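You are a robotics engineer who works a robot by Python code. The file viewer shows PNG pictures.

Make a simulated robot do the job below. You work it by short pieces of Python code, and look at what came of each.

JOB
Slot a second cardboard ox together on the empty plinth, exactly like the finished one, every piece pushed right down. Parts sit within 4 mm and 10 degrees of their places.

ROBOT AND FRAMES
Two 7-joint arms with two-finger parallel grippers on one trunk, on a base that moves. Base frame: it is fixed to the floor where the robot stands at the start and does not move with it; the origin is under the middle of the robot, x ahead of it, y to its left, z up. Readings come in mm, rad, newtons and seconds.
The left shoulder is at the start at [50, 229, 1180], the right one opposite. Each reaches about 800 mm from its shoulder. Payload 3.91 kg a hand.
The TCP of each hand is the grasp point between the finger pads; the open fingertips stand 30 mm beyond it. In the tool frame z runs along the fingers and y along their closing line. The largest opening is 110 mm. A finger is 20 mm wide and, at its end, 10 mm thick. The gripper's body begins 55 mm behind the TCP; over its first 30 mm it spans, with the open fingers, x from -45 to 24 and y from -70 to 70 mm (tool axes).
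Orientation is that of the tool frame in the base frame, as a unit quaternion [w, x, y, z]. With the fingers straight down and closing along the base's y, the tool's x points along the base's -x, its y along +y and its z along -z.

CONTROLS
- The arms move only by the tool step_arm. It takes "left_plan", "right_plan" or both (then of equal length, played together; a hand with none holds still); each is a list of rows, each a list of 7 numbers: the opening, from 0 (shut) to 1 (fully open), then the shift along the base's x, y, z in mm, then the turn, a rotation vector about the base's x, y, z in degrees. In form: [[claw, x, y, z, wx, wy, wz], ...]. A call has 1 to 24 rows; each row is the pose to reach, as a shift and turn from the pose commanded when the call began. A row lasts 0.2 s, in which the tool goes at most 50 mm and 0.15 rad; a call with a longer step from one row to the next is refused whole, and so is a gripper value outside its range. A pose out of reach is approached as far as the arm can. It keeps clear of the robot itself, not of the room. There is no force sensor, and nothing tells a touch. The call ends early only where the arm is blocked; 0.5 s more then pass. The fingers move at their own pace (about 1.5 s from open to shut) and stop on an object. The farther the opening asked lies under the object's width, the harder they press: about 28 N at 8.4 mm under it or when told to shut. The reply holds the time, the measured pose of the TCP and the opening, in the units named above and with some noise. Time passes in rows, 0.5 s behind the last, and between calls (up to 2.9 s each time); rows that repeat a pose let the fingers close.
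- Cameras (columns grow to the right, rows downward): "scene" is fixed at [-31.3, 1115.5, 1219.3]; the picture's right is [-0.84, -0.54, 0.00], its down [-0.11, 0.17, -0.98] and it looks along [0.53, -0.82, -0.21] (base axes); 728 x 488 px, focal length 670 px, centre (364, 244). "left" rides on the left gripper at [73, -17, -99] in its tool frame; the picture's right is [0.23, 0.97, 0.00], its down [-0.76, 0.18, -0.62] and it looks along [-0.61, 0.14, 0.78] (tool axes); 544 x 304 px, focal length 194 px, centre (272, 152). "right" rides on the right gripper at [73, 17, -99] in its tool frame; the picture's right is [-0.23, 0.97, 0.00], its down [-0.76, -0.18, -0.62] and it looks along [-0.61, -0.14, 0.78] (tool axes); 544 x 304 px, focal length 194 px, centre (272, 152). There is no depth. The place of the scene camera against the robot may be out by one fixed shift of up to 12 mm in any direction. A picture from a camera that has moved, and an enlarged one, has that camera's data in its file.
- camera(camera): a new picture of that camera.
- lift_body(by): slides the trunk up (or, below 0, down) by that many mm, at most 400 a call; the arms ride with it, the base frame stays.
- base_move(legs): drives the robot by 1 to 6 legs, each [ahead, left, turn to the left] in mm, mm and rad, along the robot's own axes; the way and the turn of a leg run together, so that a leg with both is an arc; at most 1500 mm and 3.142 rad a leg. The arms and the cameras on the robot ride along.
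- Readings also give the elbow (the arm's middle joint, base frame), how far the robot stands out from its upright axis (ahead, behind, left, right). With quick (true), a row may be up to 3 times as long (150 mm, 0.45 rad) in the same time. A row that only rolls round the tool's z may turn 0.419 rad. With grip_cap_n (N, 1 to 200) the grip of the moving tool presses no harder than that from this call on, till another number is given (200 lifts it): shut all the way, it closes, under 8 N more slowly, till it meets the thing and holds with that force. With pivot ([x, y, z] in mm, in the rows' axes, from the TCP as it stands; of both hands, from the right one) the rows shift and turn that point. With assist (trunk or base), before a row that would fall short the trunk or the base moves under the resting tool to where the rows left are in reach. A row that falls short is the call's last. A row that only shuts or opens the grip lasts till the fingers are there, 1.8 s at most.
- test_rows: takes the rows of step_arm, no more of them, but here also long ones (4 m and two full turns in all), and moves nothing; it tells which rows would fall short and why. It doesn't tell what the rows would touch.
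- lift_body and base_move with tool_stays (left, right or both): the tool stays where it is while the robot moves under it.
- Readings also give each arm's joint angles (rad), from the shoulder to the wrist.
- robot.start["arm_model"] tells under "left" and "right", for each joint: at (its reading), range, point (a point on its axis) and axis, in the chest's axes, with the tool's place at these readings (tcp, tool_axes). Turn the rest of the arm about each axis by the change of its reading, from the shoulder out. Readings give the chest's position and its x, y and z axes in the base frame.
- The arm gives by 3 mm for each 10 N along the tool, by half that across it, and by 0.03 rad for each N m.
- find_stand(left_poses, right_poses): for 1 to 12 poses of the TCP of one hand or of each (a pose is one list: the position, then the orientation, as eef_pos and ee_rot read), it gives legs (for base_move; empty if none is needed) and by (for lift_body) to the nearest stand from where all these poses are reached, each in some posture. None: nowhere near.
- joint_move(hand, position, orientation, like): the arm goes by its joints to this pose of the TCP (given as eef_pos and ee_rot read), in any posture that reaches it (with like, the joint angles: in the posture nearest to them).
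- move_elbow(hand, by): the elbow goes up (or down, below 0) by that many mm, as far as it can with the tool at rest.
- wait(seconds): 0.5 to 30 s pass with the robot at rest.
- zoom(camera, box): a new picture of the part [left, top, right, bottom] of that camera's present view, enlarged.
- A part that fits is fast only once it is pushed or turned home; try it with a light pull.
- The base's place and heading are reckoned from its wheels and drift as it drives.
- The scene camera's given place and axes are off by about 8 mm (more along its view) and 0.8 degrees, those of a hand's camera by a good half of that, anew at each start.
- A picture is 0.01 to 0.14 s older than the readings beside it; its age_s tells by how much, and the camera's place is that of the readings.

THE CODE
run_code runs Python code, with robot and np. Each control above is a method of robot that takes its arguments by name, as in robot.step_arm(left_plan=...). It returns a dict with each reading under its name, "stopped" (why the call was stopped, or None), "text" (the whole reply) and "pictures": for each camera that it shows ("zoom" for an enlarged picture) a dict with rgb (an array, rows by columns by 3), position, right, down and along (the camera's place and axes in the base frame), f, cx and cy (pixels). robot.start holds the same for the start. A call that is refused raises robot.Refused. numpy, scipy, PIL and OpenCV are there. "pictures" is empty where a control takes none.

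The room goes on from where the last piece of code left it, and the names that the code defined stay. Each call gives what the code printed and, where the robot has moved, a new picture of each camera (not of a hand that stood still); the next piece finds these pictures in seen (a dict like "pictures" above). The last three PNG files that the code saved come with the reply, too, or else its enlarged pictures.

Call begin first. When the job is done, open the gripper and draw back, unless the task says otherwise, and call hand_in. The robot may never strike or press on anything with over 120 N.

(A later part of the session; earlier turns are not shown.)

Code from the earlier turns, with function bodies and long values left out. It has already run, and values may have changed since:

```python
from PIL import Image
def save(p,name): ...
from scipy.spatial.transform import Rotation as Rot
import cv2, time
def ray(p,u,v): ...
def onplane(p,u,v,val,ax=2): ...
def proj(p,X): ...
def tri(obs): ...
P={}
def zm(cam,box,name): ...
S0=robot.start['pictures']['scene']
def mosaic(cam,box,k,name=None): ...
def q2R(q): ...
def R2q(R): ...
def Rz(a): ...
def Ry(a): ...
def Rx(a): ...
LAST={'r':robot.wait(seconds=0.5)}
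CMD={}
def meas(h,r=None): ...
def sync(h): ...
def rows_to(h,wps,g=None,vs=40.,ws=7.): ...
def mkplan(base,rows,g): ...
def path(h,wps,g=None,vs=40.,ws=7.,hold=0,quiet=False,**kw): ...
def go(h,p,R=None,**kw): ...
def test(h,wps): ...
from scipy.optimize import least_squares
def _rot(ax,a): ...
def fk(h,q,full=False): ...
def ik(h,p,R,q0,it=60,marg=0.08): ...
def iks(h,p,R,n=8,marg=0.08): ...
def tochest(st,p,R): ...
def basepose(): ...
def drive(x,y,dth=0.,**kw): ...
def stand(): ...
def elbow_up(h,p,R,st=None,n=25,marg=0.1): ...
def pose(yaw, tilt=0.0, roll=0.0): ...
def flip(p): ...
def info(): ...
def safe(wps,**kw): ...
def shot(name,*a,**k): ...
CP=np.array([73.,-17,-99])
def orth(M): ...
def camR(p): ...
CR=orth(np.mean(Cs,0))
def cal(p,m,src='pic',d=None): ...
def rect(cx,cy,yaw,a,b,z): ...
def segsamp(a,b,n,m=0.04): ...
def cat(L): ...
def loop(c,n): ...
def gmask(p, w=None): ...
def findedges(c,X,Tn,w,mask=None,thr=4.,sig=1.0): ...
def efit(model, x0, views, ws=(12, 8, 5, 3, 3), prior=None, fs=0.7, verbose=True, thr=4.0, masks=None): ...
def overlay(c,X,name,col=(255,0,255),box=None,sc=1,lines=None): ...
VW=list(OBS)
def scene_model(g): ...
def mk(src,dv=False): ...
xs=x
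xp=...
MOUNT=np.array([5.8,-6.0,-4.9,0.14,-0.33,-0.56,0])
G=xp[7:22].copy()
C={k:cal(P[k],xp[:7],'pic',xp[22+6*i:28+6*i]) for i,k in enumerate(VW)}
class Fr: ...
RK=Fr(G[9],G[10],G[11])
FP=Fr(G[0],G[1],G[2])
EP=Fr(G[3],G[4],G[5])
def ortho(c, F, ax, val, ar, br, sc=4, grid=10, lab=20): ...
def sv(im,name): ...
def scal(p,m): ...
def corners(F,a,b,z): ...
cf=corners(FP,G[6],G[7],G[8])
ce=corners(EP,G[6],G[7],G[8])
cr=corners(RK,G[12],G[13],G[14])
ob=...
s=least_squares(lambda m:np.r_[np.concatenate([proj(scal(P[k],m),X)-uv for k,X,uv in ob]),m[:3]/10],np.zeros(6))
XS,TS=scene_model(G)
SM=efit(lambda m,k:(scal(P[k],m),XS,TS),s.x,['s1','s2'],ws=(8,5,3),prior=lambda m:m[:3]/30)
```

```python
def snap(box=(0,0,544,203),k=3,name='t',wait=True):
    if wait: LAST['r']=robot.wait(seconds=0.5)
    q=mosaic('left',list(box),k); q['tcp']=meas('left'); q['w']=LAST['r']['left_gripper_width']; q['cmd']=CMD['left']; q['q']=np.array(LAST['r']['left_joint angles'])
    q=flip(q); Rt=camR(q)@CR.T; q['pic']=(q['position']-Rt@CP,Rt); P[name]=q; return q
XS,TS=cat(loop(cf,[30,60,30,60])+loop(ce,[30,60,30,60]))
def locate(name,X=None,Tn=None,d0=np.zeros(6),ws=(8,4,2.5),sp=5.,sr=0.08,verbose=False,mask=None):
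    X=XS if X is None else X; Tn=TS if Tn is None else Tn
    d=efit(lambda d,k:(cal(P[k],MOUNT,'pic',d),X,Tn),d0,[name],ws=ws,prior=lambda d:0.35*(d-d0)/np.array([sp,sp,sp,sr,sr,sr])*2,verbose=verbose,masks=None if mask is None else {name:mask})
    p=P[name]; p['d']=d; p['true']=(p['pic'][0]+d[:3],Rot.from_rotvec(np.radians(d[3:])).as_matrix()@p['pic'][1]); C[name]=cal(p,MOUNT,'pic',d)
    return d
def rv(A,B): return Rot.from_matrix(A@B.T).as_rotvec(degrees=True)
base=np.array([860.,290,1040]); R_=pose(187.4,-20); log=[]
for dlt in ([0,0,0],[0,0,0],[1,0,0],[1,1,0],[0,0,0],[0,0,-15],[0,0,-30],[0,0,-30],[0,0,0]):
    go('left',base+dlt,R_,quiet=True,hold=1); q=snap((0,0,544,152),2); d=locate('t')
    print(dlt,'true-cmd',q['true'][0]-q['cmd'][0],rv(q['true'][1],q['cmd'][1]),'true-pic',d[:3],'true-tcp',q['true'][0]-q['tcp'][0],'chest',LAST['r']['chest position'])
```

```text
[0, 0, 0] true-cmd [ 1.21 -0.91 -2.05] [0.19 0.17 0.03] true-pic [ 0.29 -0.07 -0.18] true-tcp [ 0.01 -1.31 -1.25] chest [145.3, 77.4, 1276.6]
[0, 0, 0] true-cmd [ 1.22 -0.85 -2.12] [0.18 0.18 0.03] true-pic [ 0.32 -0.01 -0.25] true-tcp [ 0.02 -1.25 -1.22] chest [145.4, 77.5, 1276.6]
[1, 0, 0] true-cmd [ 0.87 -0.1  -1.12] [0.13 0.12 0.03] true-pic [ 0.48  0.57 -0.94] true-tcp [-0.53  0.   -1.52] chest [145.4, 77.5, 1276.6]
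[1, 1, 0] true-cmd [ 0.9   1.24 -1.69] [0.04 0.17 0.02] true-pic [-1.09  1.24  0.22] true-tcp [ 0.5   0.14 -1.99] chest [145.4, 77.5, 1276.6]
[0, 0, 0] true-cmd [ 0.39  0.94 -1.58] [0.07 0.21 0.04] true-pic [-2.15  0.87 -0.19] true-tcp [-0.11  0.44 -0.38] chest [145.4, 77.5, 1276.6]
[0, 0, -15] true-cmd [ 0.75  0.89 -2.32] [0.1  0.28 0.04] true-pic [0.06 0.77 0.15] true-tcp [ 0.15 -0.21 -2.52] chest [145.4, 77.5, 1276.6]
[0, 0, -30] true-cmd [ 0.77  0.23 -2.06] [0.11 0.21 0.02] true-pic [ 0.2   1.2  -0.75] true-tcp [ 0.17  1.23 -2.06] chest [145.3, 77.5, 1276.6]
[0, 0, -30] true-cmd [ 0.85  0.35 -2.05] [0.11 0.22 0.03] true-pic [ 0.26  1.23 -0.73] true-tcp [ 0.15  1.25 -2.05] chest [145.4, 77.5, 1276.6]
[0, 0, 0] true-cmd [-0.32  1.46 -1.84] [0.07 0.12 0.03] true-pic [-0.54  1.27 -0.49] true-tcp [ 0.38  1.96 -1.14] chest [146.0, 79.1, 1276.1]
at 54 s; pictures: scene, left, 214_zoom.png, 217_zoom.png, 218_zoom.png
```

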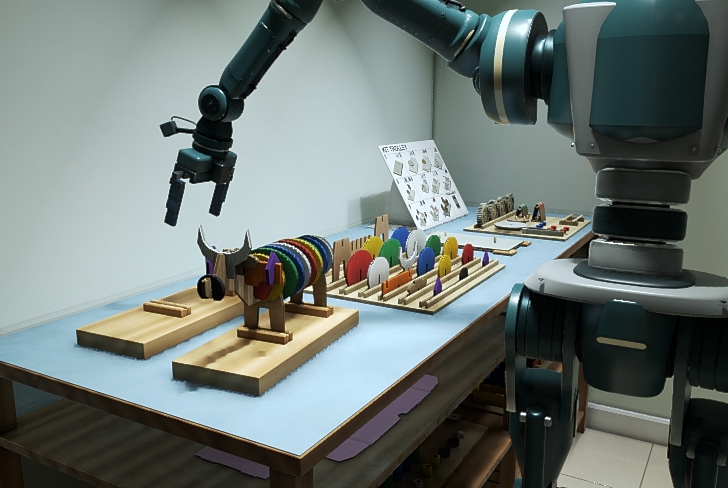

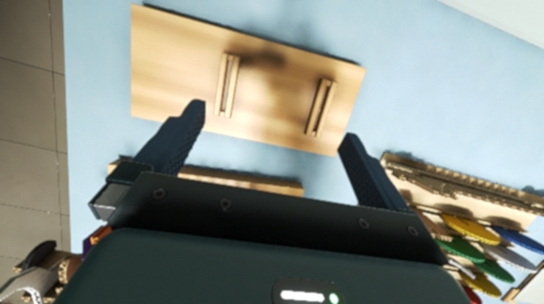

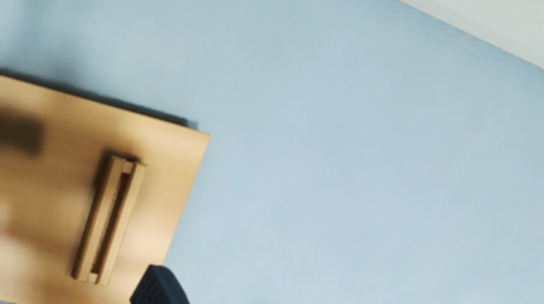

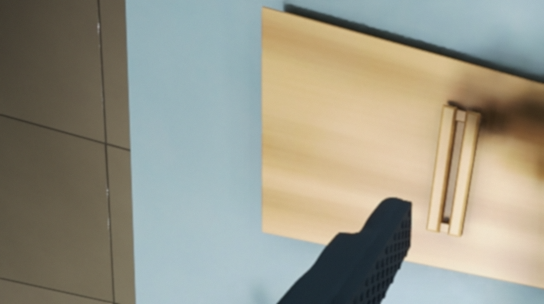

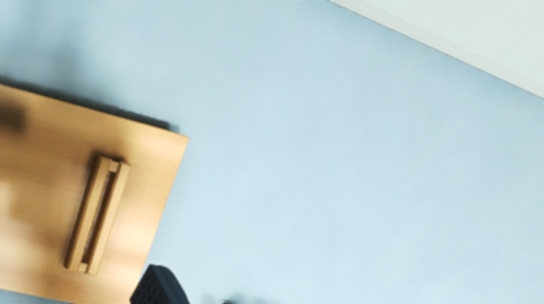

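```python
XA,TA=cat(loop(cf,[30,60,30,60])+loop(ce,[30,60,30,60])+loop(cr,60))
safe([([830,200,1110],pose(185,0)),([760,-100,1110],pose(120,0)),([640,-190,1100],pose(10,0))]); info()
safe([([570,-195,980],pose(4,25))]); info(); q=snap((0,0,544,228),4,'v6'); print(locate('v6',XA,TA,sp=1,verbose=True)); overlay(C['v6'],XA,'a')
```

```text
left at [ 639.7 -189.7 1099.6] err [-0.3  0.3 -0.4] rot err [-0.08 -0.35 -0.13] w 109.9
q [0.099, 2.105, -0.449, 2.033, -1.196, 1.073, -1.285] elbow [651.1, 79.0, 1428.2] ["left joints allow a turn about the tool's z of: [1.745, -4.712]"]
left at [ 572.7 -191.8  975.9] err [ 2.7  3.2 -4.1] rot err [-0.01 -0.07 -0.25] w 109.9
q [-0.871, 2.272, 0.127, 2.232, -1.972, 1.04, -0.33] elbow [631.7, -90.1, 1392.9] ["left joints allow a turn about the tool's z of: [2.793, -3.491]"]
{'v6': (217, 0.54)}
[-0.22 -0.17 -0.25 -0.17 -0.29 -0.04]
at 63 s; pictures: scene, left
```

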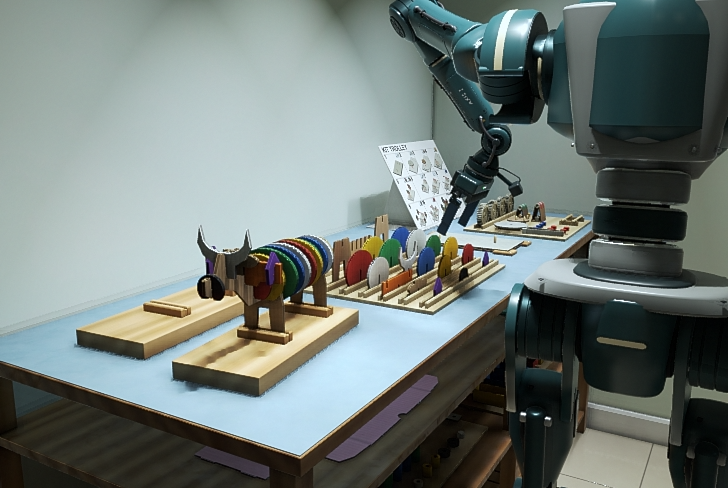

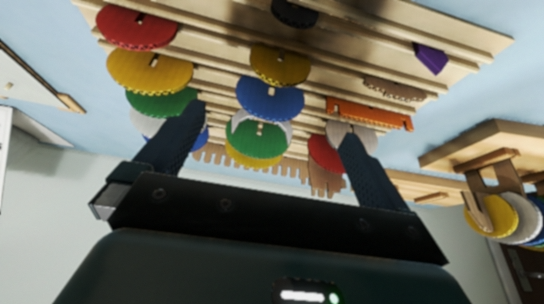

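```python
import os; print(os.getcwd(),os.listdir('.')[:50])
def rowim(c,u,vr=(-225,225),zr=(820,945),sc=3.6): return ortho(c,RK,0,u,vr,zr,sc)
sv(np.vstack([rowim(C['v6'],-156,zr=(820,890)),rowim(C['v6'],-110,zr=(820,910)),rowim(C['v6'],-64,zr=(820,925))]),'a')
sv(np.vstack([rowim(C['s2'],-156,zr=(820,890)),rowim(C['s2'],-110,zr=(820,910)),rowim(C['s2'],-64,zr=(820,925))]),'b')
sv(np.vstack([rowim(C['s2'],-18,zr=(820,935)),rowim(C['s2'],28,zr=(820,945)),rowim(C['s2'],74,zr=(820,945))]),'c')
```

```text
/workdir/runs/start0 ['o3.png', 's3.png', 'now.json', '.link', '.new', 'a.png', 's4.png', '.mark', 'v1.png', 'o0.png', 'c.png', 'z0.png', 'v2.png', '.shown', 's2.png', 'z1.png', 's1.png', 'o1.png', 'v5.png', 'v3.png', 'printed.txt', 'o2.png', 'pics', 'z2.png', 'v4.png', 'b.png']
at 63 s; pictures: a.png, b.png, c.png
```

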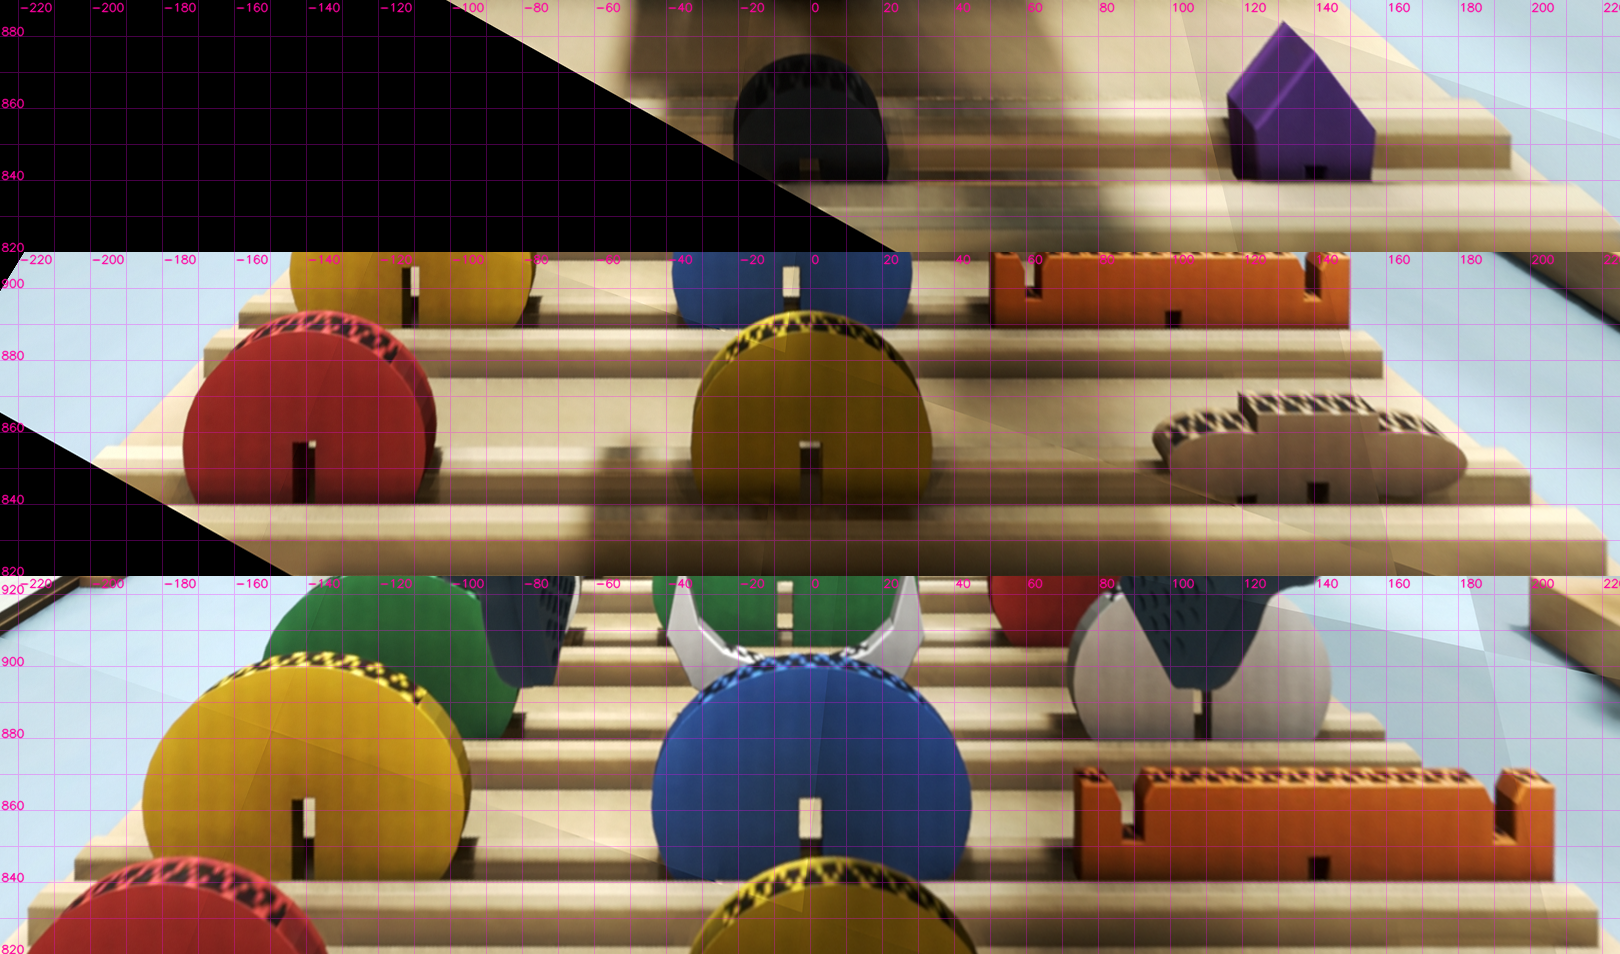

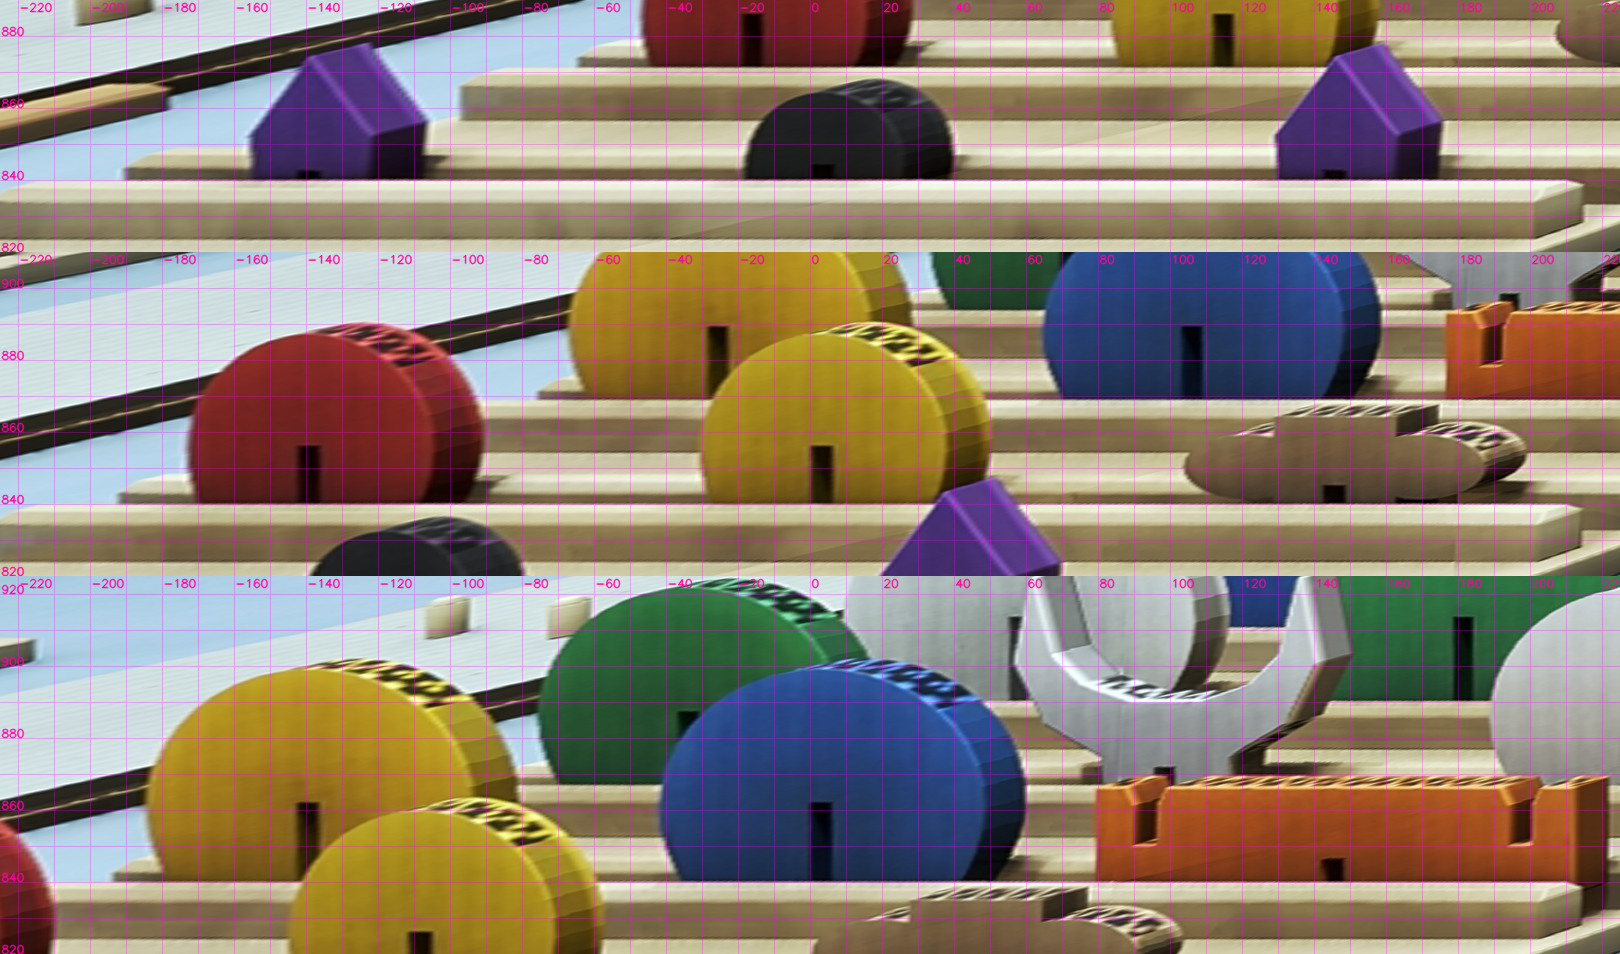

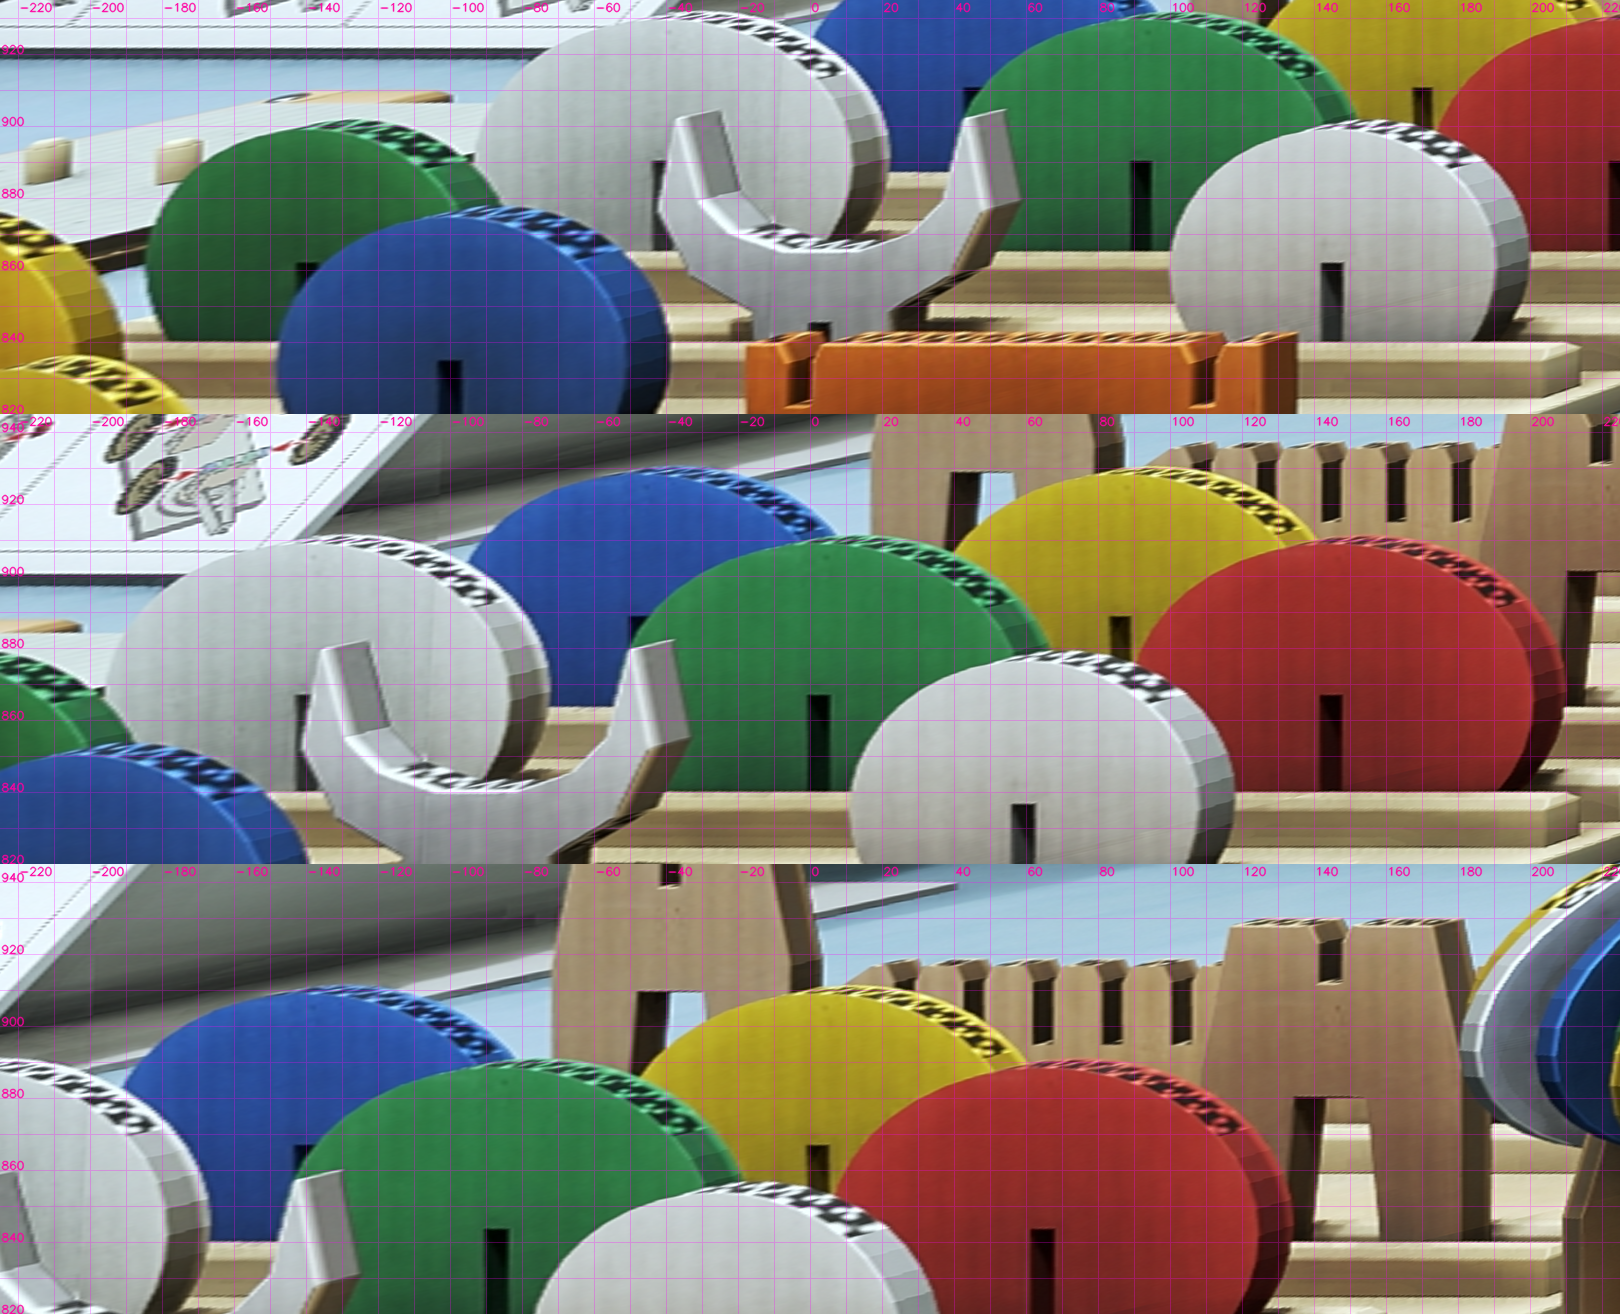

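```python
def goto(p,R,pre=(),tol=0.8,n=1,**kw):
    # go, then correct once by the mean of both readings
    p=np.array(p,float); safe(list(pre)+[(p,R)],quiet=True,**kw)
    for i in range(n):
        t,Rt=est(); e=p-t; er=rv(R,Rt)
        if np.linalg.norm(e)<tol and np.linalg.norm(er)<0.2: break
        go('left',CMD['left'][0]+e,Rot.from_rotvec(np.radians(er)).as_matrix()@CMD['left'][1],quiet=True)
    t,Rt=est(); print('at',t,'err',t-p,rv(Rt,R),'elbow z',LAST['r']['left_elbow'][2])
def est():
    r=LAST['r']; p=r['pictures'].get('left') or robot.camera(camera='left')['pictures']['left']
    Rt=camR(p)@CR.T; t=p['position']-Rt@CP; t2,R2=meas('left')
    return (t+t2+[0,0,-1.0])/2,Rt
safe([([640,-170,1090],pose(4,20))])
goto([790,-150,1010],pose(-3,30)); info(); q=snap((0,0,544,228),4,'v7'); print(locate('v7',XA,TA,sp=1,verbose=True))
sv(np.vstack([ortho(C['v7'],RK,0,145.7,(-145,45),(825,900),8,5,10),ortho(C['v7'],RK,0,145.7,(40,230),(825,935),8,5,10)]),'a')
sv(cv2.resize(overlay(C['v7'],XA,None),None,fx=.6,fy=.6,interpolation=cv2.INTER_AREA),'b')
```

```text
left at [ 641.3 -169.  1085.6] err [ 1.3  1.  -4.4] rot err [ 0.03  0.19 -0.27] w 109.9
at [ 789.65 -151.6  1010.5 ] err [-0.35 -1.6   0.5 ] [-0.27 -0.2  -0.42] elbow z 1409.1
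q [-0.178, 2.075, -0.667, 1.909, -2.014, 0.749, -1.079] elbow [654.3, 42.8, 1409.1] ["left joints allow a turn about the tool's z of: [2.618, -4.189]"]
{'v7': (93, 0.3)}
[ 0.62  0.29  0.27 -0.15 -0.03  0.14]
at 66 s; pictures: scene, left, a.png, b.png
```

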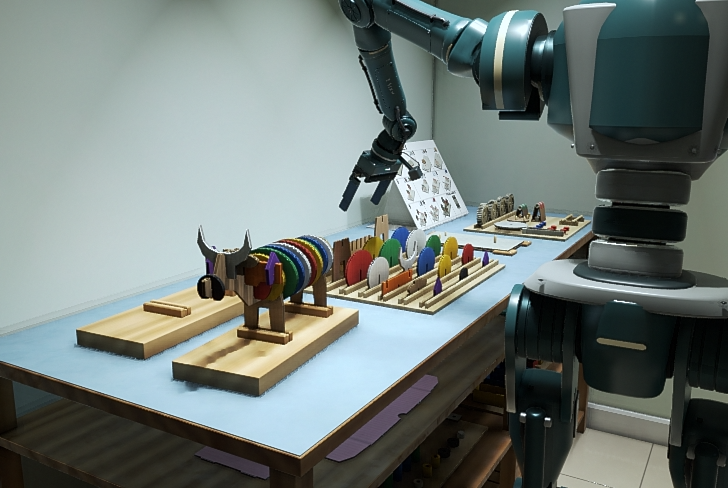

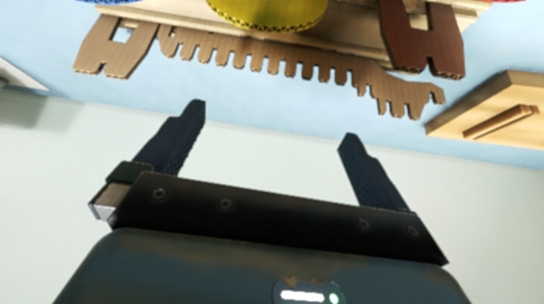

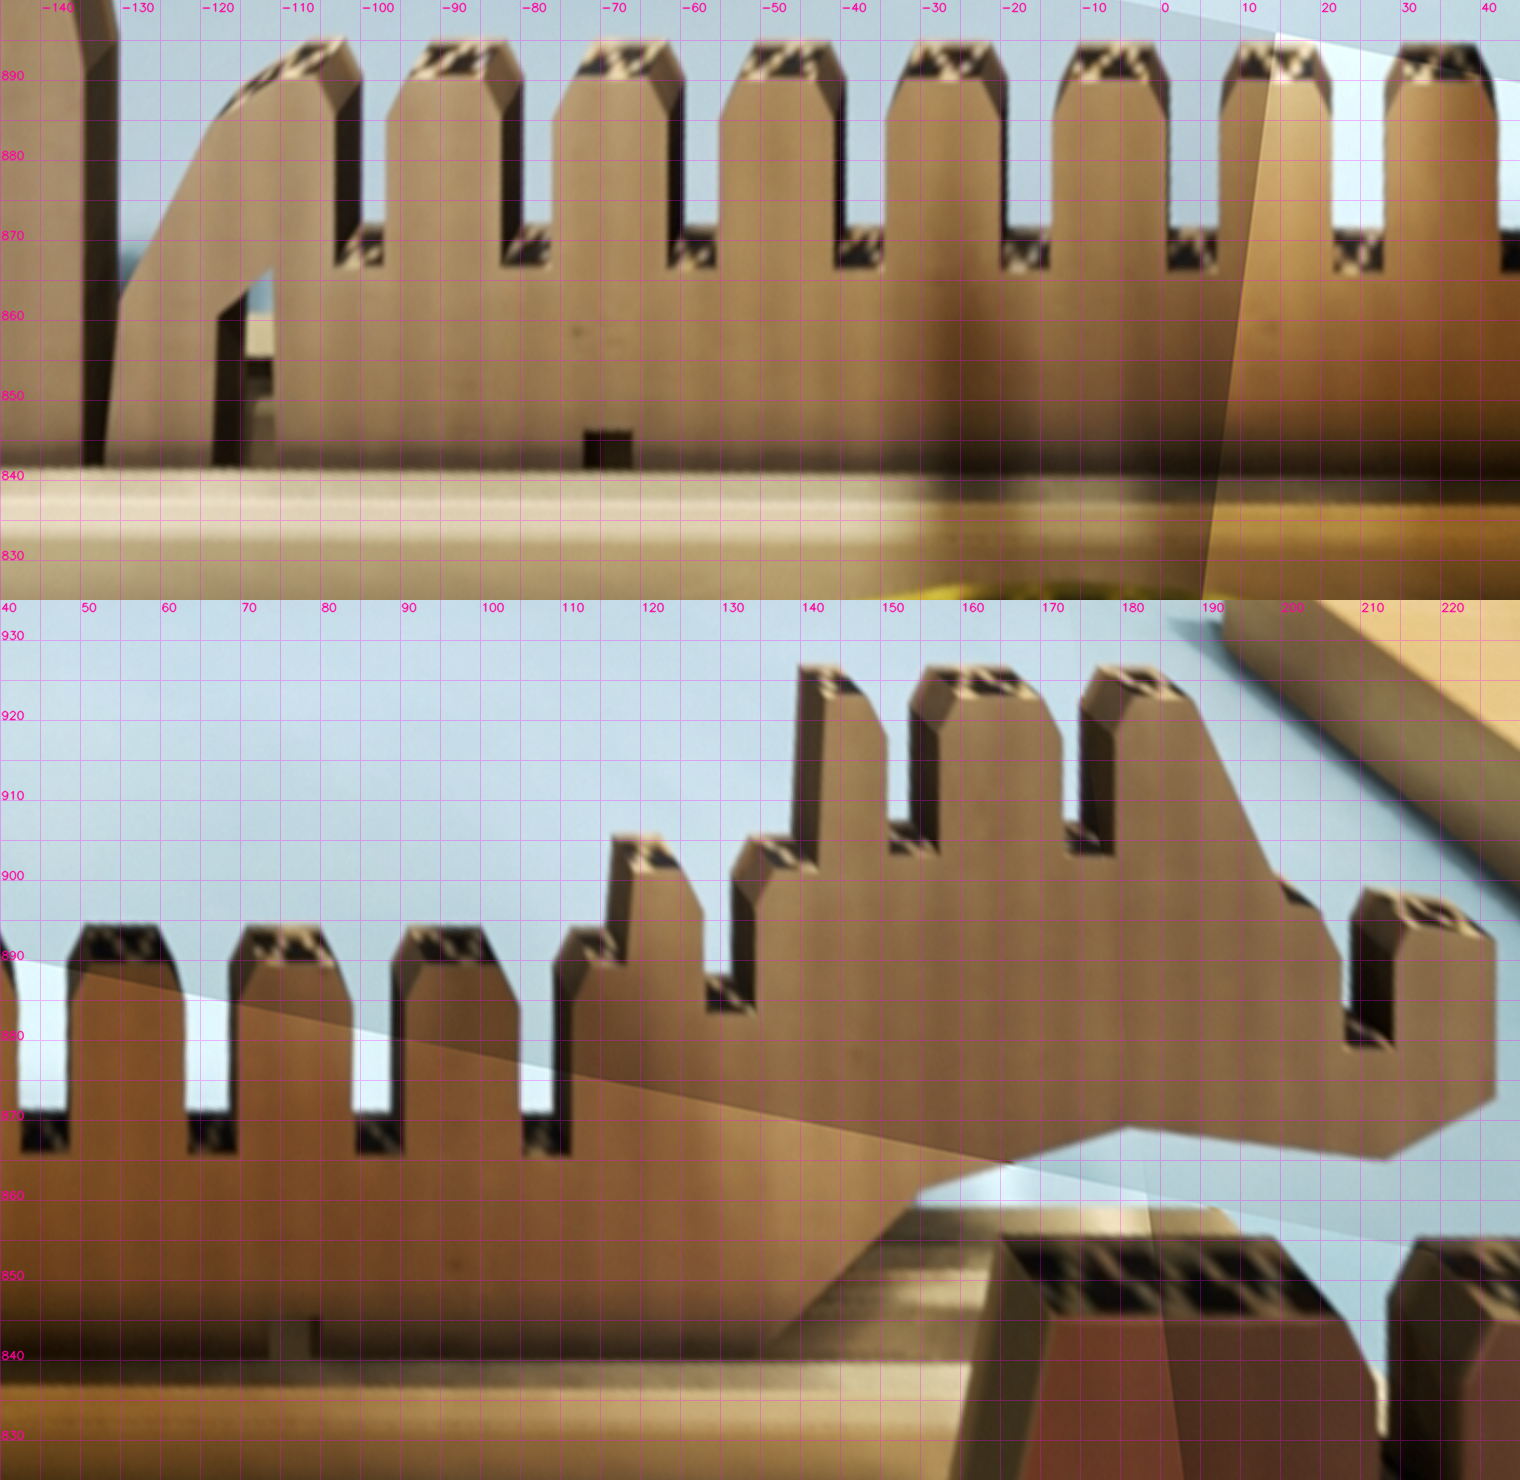

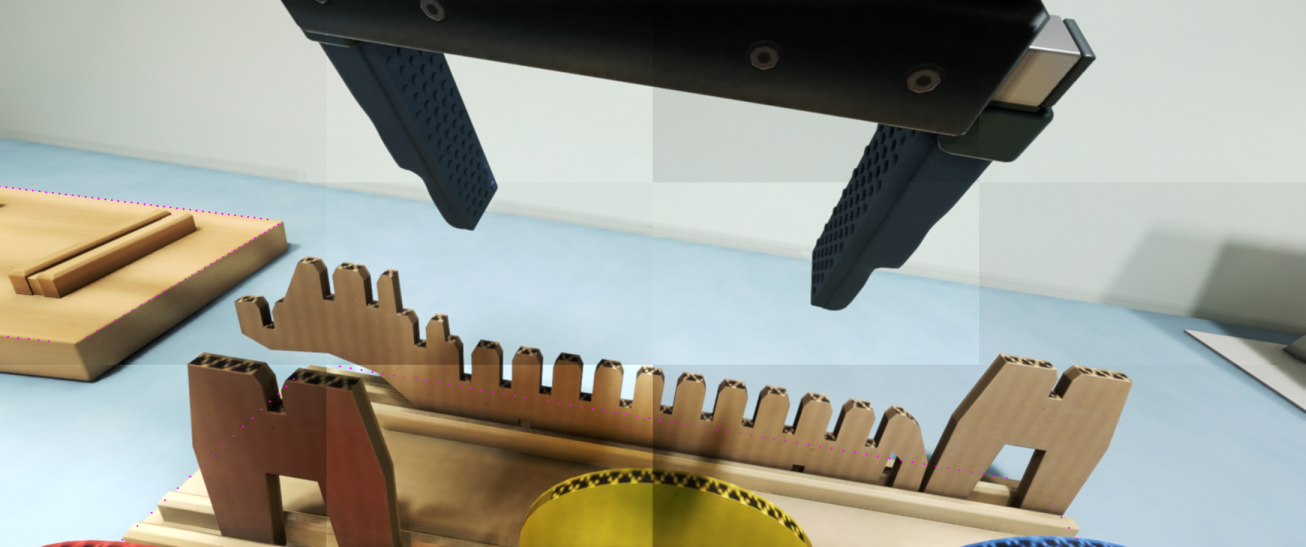

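```python
from matplotlib.path import Path as MPath
```

```text
Traceback (most recent call last):
  File "code28", line 2, in <module>
    from matplotlib.path import Path as MPath
ModuleNotFoundError: No module named 'matplotlib'
at 66 s; pictures: none, as the robot has not moved
```

```python
TH=6.0; SW=3.2
def sym(half): # half: points with a>=0 from the bottom centre round to the top centre (counter-clockwise)
    h=[tuple(p) for p in half]; return np.array(h+[(-a,z) for a,z in h[::-1] if a>1e-6],float)
def slotb(d,ch=True): return [(SW,d),(SW,5),(6,0)] if ch else [(SW,d),(SW,0)]
def disc(a,b,zc,d,n=14):
    t0=-np.arcsin(min(1,zc/b)); ts=np.linspace(t0,np.pi/2,n+1)
    return sym(slotb(d)+[(a*np.cos(t),zc+b*np.sin(t)) if i<n else (0,zc+b) for i,t in enumerate(ts)])
SH={}
SH['S']=disc(34,32,28,29); SH['M']=disc(45,38,34,35); SH['L']=disc(56,43.5,38.5,39.5); SH['nose']=disc(22,20,17,18,10)
SH['leg']=sym([(0,52),(10,52),(14,0),(36,0),(36,60),(28,100),(6,100),(SW,95),(SW,84),(0,84)])
SH['yoke']=sym(slotb(19)+[(20,0),(26,8),(66.3,8),(66.3,39),(58,39),(55.2,34),(55.2,23.5),(48.8,23.5),(48.8,34),(46,39),(0,39)])
SH['pend']=sym(slotb(16)+[(14,0),(17,25.5),(0,47)])
SH['ears']=sym(slotb(18)+[(17,0),(17,13)]+[(23+18.5*np.cos(t),23+10*np.sin(t)) for t in np.radians([-90,-60,-30,0,30,60,90])]+[(17,32.5),(17,37),(0,37)])
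SH['horns']=sym(slotb(18)+[(19,0),(19,20),(36,31),(45,49),(40,74.5),(33,52),(22,42),(10,37.5),(0,37.5)])
k_=21/20.82
def sp(v,z): return ((v-4)*k_,(z-829.3)*k_)
top=[sp(*p) for p in [(227,872.9),(227,892.9),(216.5,894.9),(214.2,890.8),(214.2,879.3),(207.8,879.3),(207.8,891.3),(205,896.3),(201,897.8),(189,923),(182,923.3),(179.2,918.3),(179.2,903.3),(172.8,903.3),(172.8,918.3),(170,923.3),(160,923.3),(157.3,918.3),(157.3,903.3),(151,903.3),(151,918.3),(148,923.3),(143,923.3),(142.3,901.6),(137.2,901.6),(134.4,896.6),(134.4,883.6),(128,883.6),(128,896.6),(125.3,901.6),(119.2,901.6),(118.5,889.8)]]
for i in range(10,-1,-1):
    c=(i-5)*21; top+=[(c+6,61),(c+SW,56),(c+SW,37.2),(c-SW,37.2),(c-SW,56),(c-6,61)]
bot=[sp(*p) for p in [(-118,884.7),(-130,862.2),(-133,829.3),(-118.4,829.3),(-118,860.2),(-111,866.2),(-111,829.3)]]
for c in (-73.5,73.5): bot+=[(c-6,0),(c-SW,5),(c-SW,16.5),(c+SW,16.5),(c+SW,5),(c+6,0)]
bot+=[sp(*p) for p in [(123,829.3),(154.7,861.3),(181,869.3),(213,865.3)]]
SH['spine']=np.array(bot+top)
def inpoly(poly,pts):
    x,y=pts[:,0][:,None],pts[:,1][:,None]; a=poly; b=np.roll(poly,-1,0)
    c=((a[:,1]>y)!=(b[:,1]>y))&(x<(b[:,0]-a[:,0])*(y-a[:,1])/(b[:,1]-a[:,1]+1e-12)+a[:,0])
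    return c.sum(1)%2==1
SAMP={}
def samples(sh,step=2.5):
    if sh in SAMP: return SAMP[sh]
    poly=SH[sh]; Xs=[];Ts=[];Ns=[]
    A=0.5*np.sum(poly[:,0]*np.roll(poly[:,1],-1)-np.roll(poly[:,0],-1)*poly[:,1]); sg=np.sign(A)
    for a,b in zip(poly,np.roll(poly,-1,0)):
        L=np.linalg.norm(b-a)
        if L<3: continue
        t=(b-a)/L; n=max(1,int((L-2)/step))
        for s in ((np.arange(n)+.5)/n*(L-2)+1):
            p=a+t*s
            for y in (-TH/2,TH/2): Xs.append((p[0],y,p[1]));Ts.append((t[0],0,t[1]));Ns.append((sg*t[1],0,-sg*t[0]))
    SAMP[sh]=(np.array(Xs),np.array(Ts),np.array(Ns)); return SAMP[sh]
def occluded(X,cpos,occ):
    bad=np.zeros(len(X),bool)
    for sh,o,R in occ:
        poly=SH[sh] if isinstance(sh,str) else sh
        Xl=(X-o)@R; cl=(cpos-o)@R; d=cl-Xl
        for y in (-2.9,0,2.9):
            t=(y-Xl[:,1])/(d[:,1]+1e-9); ok=(t*np.linalg.norm(d,axis=1)>0.6)&(t<1)&~bad
            if ok.any(): bad[ok]|=inpoly(poly,(Xl[ok]+d[ok]*t[ok,None])[:,[0,2]])
    return bad
def visible(sh,o,R,cpos,occ=(),sil=False,zmin=None):
    X,Tn,N=samples(sh); cl=(cpos-o)@R; d=cl-X
    side=(d*N).sum(1)>0; face=d[:,1]*X[:,1]>0
    v=(side^face) if sil else (side|face)
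    Xw=(X+N*0.25+np.sign(X*[0,1,0])*0.05)@R.T+o
    if zmin is not None: v&=Xw[:,2]>zmin
    v[v]&=~occluded(Xw[v],cpos,list(occ)+[(sh,o,R)])
    return v
def dpose(o,R,d,piv=None):
    # d: shift along local a, n, z; turn about local a, n, z (deg), round the local point piv
    piv=np.zeros(3) if piv is None else np.asarray(piv,float)
    R2=R@Rot.from_rotvec(np.radians(d[3:6])).as_matrix(); return o+R@(d[:3]+piv)-R2@piv,R2
def fitplate(sh,o,R,views,occ=(),sig=(3,3,3,.5,.5,.5),ws=(8,5,3,2),zmin=None,sil=False,piv=None,verbose=False,masks=None,thr=4.):
    X,Tn,N=samples(sh); vis={k:visible(sh,o,R,C[k]['position'],occ,sil,zmin) for k in views}
    for k in views:
        if '_im' not in C[k]: C[k]['_im']=cv2.GaussianBlur(C[k]['rgb'].astype(np.float32),(0,0),1.0)
    def model(d,k):
        o2,R2=dpose(o,R,d,piv); return C[k],X[vis[k]]@R2.T+o2,Tn[vis[k]]@R2.T
    d=efit(model,np.zeros(6),views,ws=ws,prior=lambda d:0.7*d/np.array(sig),verbose=verbose,masks=masks or {k:MK(k) for k in views},thr=thr)
    return d,dpose(o,R,d,piv)
def MK(k):
    if '_mk' not in P[k]: P[k]['_mk']=gmask(P[k])
    return P[k]['_mk']
def vpts(sh,o,R,c,occ=(),**k):
    return samples(sh)[0][visible(sh,o,R,c['position'],occ,**k)]@R.T+o
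FZ=827.3
RACK={'pendA':('pend',-153,141.5),'nose':('nose',-153,0),'pendB':('pend',-153,-141.5),'ears':('ears',-107,141.5),'yS':('S',-107,0),'rS':('S',-107,-141.5),
'yoke':('yoke',-61,141.5),'bM':('M',-61,0),'yM':('M',-61,-141.5),'wM':('M',-15,141.5),'horns':('horns',-15,0),'gM':('M',-15,-141.5),
'rL':('L',31,141.5),'gL':('L',31,0),'wL':('L',31,-141.5),'legA':('leg',77,141.5),'yL':('L',77,0),'bL':('L',77,-141.5),'spine':('spine',149.5,4),'legB':('leg',149.5,-171.5)}
RR_=RK.R@Rz(90)
OBJ={n:(sh,RK.w([u,v,FZ]),RR_.copy()) for n,(sh,u,v) in RACK.items()}
t=time.time(); FIT={}
for n,(sh,o,R) in OBJ.items():
    d,(o2,R2)=fitplate(sh,o,R,['v1','v2','v3','v5','v6','v7','o0','o1','o2'],[x for m,x in OBJ.items() if m!=n],zmin=843,sig=(3,3,3,.3,.3,.3),ws=(6,4,2.5),piv=(0,0,30))
    FIT[n]=RK.l(o2); print(n,RK.l(o2),d[3:],len(efit.s.fun))
print(time.time()-t)
pts=np.vstack([vpts(sh,o,R,C['v2'],[x for m,x in OBJ.items() if m!=n],zmin=843) for n,(sh,o,R) in OBJ.items()])
overlay(C['v2'],pts,'a',box=(480,0,1230,609),sc=2)
```

```text
pendA [-151.78  142.63  825.52] [-0.23  0.39 -0.4 ] 187
nose [-151.88    0.52  825.72] [ 0.1   0.   -0.66] 83
pendB [-151.3  -142.44  824.44] [-1.46 -1.31 -0.99] 178
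ears [-105.9   142.35  824.74] [-0.2  -0.06 -0.07] 271
yS [-105.98    0.52  826.1 ] [ 0.53 -0.01 -0.41] 186
rS [-105.3  -142.17  825.97] [ 0.05  0.03 -0.46] 199
yoke [-59.73 141.93 826.47] [-0.79  0.5  -0.33] 660
bM [-59.41   0.2  826.42] [-0.58 -0.04 -0.48] 511
yM [ -59.69 -141.96  826.34] [ 0.43 -0.13 -0.09] 476
wM [-13.87 142.21 826.39] [0.39 0.37 0.24] 408
horns [-14.04   0.1  825.84] [ 0.27 -0.07  0.34] 862
gM [ -13.73 -142.65  826.21] [ 0.28  0.07 -0.07] 431
rL [ 32.43 142.53 826.59] [ 0.37 -0.04 -0.09] 726
gL [ 32.8    0.63 826.33] [ 0.05 -0.76 -0.24] 683
wL [  32.12 -142.58  825.63] [ 0.56 -0.12 -0.21] 484
legA [ 78.66 142.39 827.61] [0.02 0.04 0.21] 1153
yL [ 78.66   1.12 826.5 ] [ 0.27 -1.68 -0.16] 677
bL [  78.38 -142.74  825.08] [ 0.36  0.09 -0.34] 429
spine [148.26   4.09 827.74] [ 0.97 -0.03 -0.03] 2680
legB [ 149.24 -172.18  826.95] [ 0.19 -0.3  -0.76] 553
10.671669721603394
at 66 s; pictures: a.png
```

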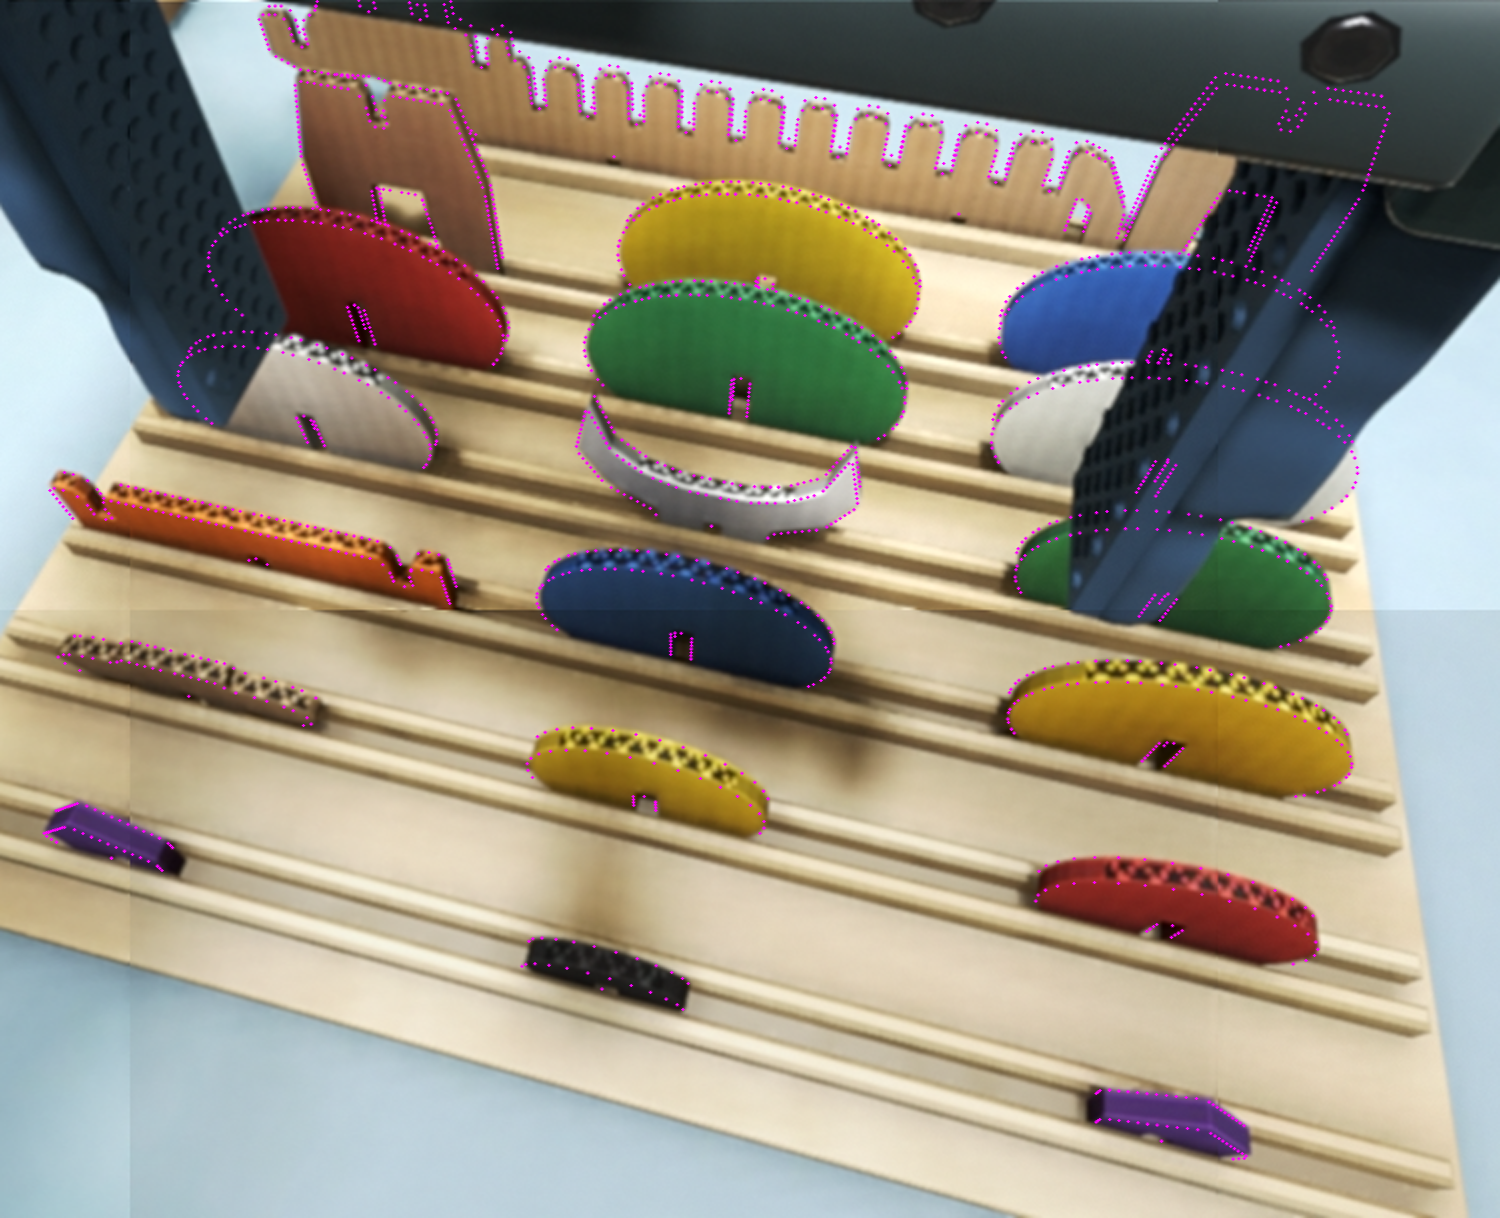

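```python
ROWS=[-151.7+46*i for i in range(6)]+[148.8]
for n,(sh,u,v) in list(RACK.items()):
    u2=min(ROWS,key=lambda r:abs(r-u)); v2={141.5:142.4,0:0.3,-141.5:-142.4,4:4.1,-171.5:-172.1}[v]; RACK[n]=(sh,u2,v2)
FZ=826.7
OBJ={n:(sh,RK.w([u,v,FZ]),RR_.copy()) for n,(sh,u,v) in RACK.items()}
PZ=847.3; SV=-40.3; SZ0=PZ+84-16.5
DEP={'S':29,'M':35,'L':39.5,'yoke':19,'ears':18,'horns':18,'nose':18,'pend':16}
DISCS=['yS','wM','bM','gM','yL','rL','wL','bL','gL','yM','rS']
# target in spine frame (a along the spine, n across, z): (a, n, z, crosswise)
TG={'spine':(0,0,0,0),'legB':(-73.5,0,16.5-84,1),'legA':(73.5,0,16.5-84,1)}
for i,n in enumerate(DISCS): TG[n]=((i-5)*21,0,37.2-DEP[RACK[n][0]],1)
TG['yoke']=(128.3,0,54.8-19,1);TG['ears']=(151.5,0,74.6-18,1);TG['horns']=(173.5,0,74.6-18,1);TG['nose']=(208.8,0,50.4-18,1)
TG['pendA']=(128.3,-52,54.8-19+23.5-16,0);TG['pendB']=(128.3,52,54.8-19+23.5-16,0)
def oxposes(o,R): return {n:(RACK[n][0],o+R@np.array(t[:3],float),R@Rz(-90) if t[3] else R.copy()) for n,t in TG.items()}
FOX=oxposes(FP.w([0,SV,SZ0]),FP.R@Rz(90))
for n,(sh,o,R) in FOX.items():
    d,(o2,R2)=fitplate(sh,o,R,['v2','v5','o0','o1','o2','s3'],[x for m,x in FOX.items() if m!=n],zmin=863,sig=(3,3,3,.3,.3,.3),ws=(7,4,2.5),piv=(0,0,30))
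    print(n,FP.l(o),FP.l(o2)-FP.l(o),d[3:],len(efit.s.fun))
def drawall(c,objs,name,extra=(),**k):
    pts=np.vstack([vpts(sh,o,R,c,[x for m,x in objs.items() if m!=n]+list(extra)) for n,(sh,o,R) in objs.items()]); return overlay(c,pts,name,**k)
drawall(C['s3'],FOX,'a',sc=1.5); drawall(C['o2'],FOX,'b',box=(600,40,1500,480),sc=1.7)
```

```text
spine [  0.  -40.3 914.8] [-0.18  0.05  1.67] [ 0.42  0.13 -0.03] 710
legB [   0.  -113.8  847.3] [0.15 0.02 1.8 ] [-0.19  0.23  0.53] 452
legA [  0.   33.2 847.3] [0.07 0.74 1.25] [ 0.15 -0.03 -0.61] 244
yS [  -0.  -145.3  923. ] [-0.37 -0.22  0.4 ] [-0.38  0.09 -0.33] 164
wM [   0.  -124.3  917. ] [-0.07  0.09  0.45] [-0.13  0.13 -0.31] 275
bM [   0.  -103.3  917. ] [ 0.27 -0.49  0.61] [-0.84 -0.12 -0.15] 272
gM [ -0.  -82.3 917. ] [ 2.14 -0.25  1.12] [-0.67 -3.43 -0.11] 245
yL [  0.  -61.3 912.5] [ 1.69 -0.08  0.57] [-0.58 -2.81 -0.13] 347
rL [  0.  -40.3 912.5] [0.89 0.31 0.06] [-0.05 -1.32 -0.13] 326
wL [ -0.  -19.3 912.5] [1.   0.72 0.15] [ 0.11 -1.87 -0.22] 301
bL [  0.    1.7 912.5] [0.64 0.77 0.09] [ 0.09 -0.88 -0.15] 296
gL [  0.   22.7 912.5] [ 1.43 -1.43  0.07] [-1.32 -1.2   0.08] 186
yM [  0.   43.7 917. ] [-0.24  1.19  0.66] [-0.25 -0.06 -0.17] 80
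rS [  0.   64.7 923. ] [-0.92  2.01 -0.06] [-0.16  0.06  0.41] 54
yoke [  0.   88.  950.6] [-0.09  1.35  0.95] [ 0.13 -0.1  -0.56] 195
ears [  0.  111.2 971.4] [-0.08  0.84  0.95] [ 0.17 -0.2   0.29] 101
horns [  0.  133.2 971.4] [-0.92  0.59  1.37] [-0.54  0.66 -0.64] 195
nose [  0.  168.5 947.2] [-0.27  0.68  2.03] [ 0.1   0.13 -0.13] 89
pendA [ 52.   88.  958.1] [ 0.59 -0.11  1.67] [ 0.01  0.63 -0.36] 128
pendB [-52.   88.  958.1] [0.6  0.71 1.13] [-0.86  0.09 -0.1 ] 57
at 66 s; pictures: a.png, b.png
```

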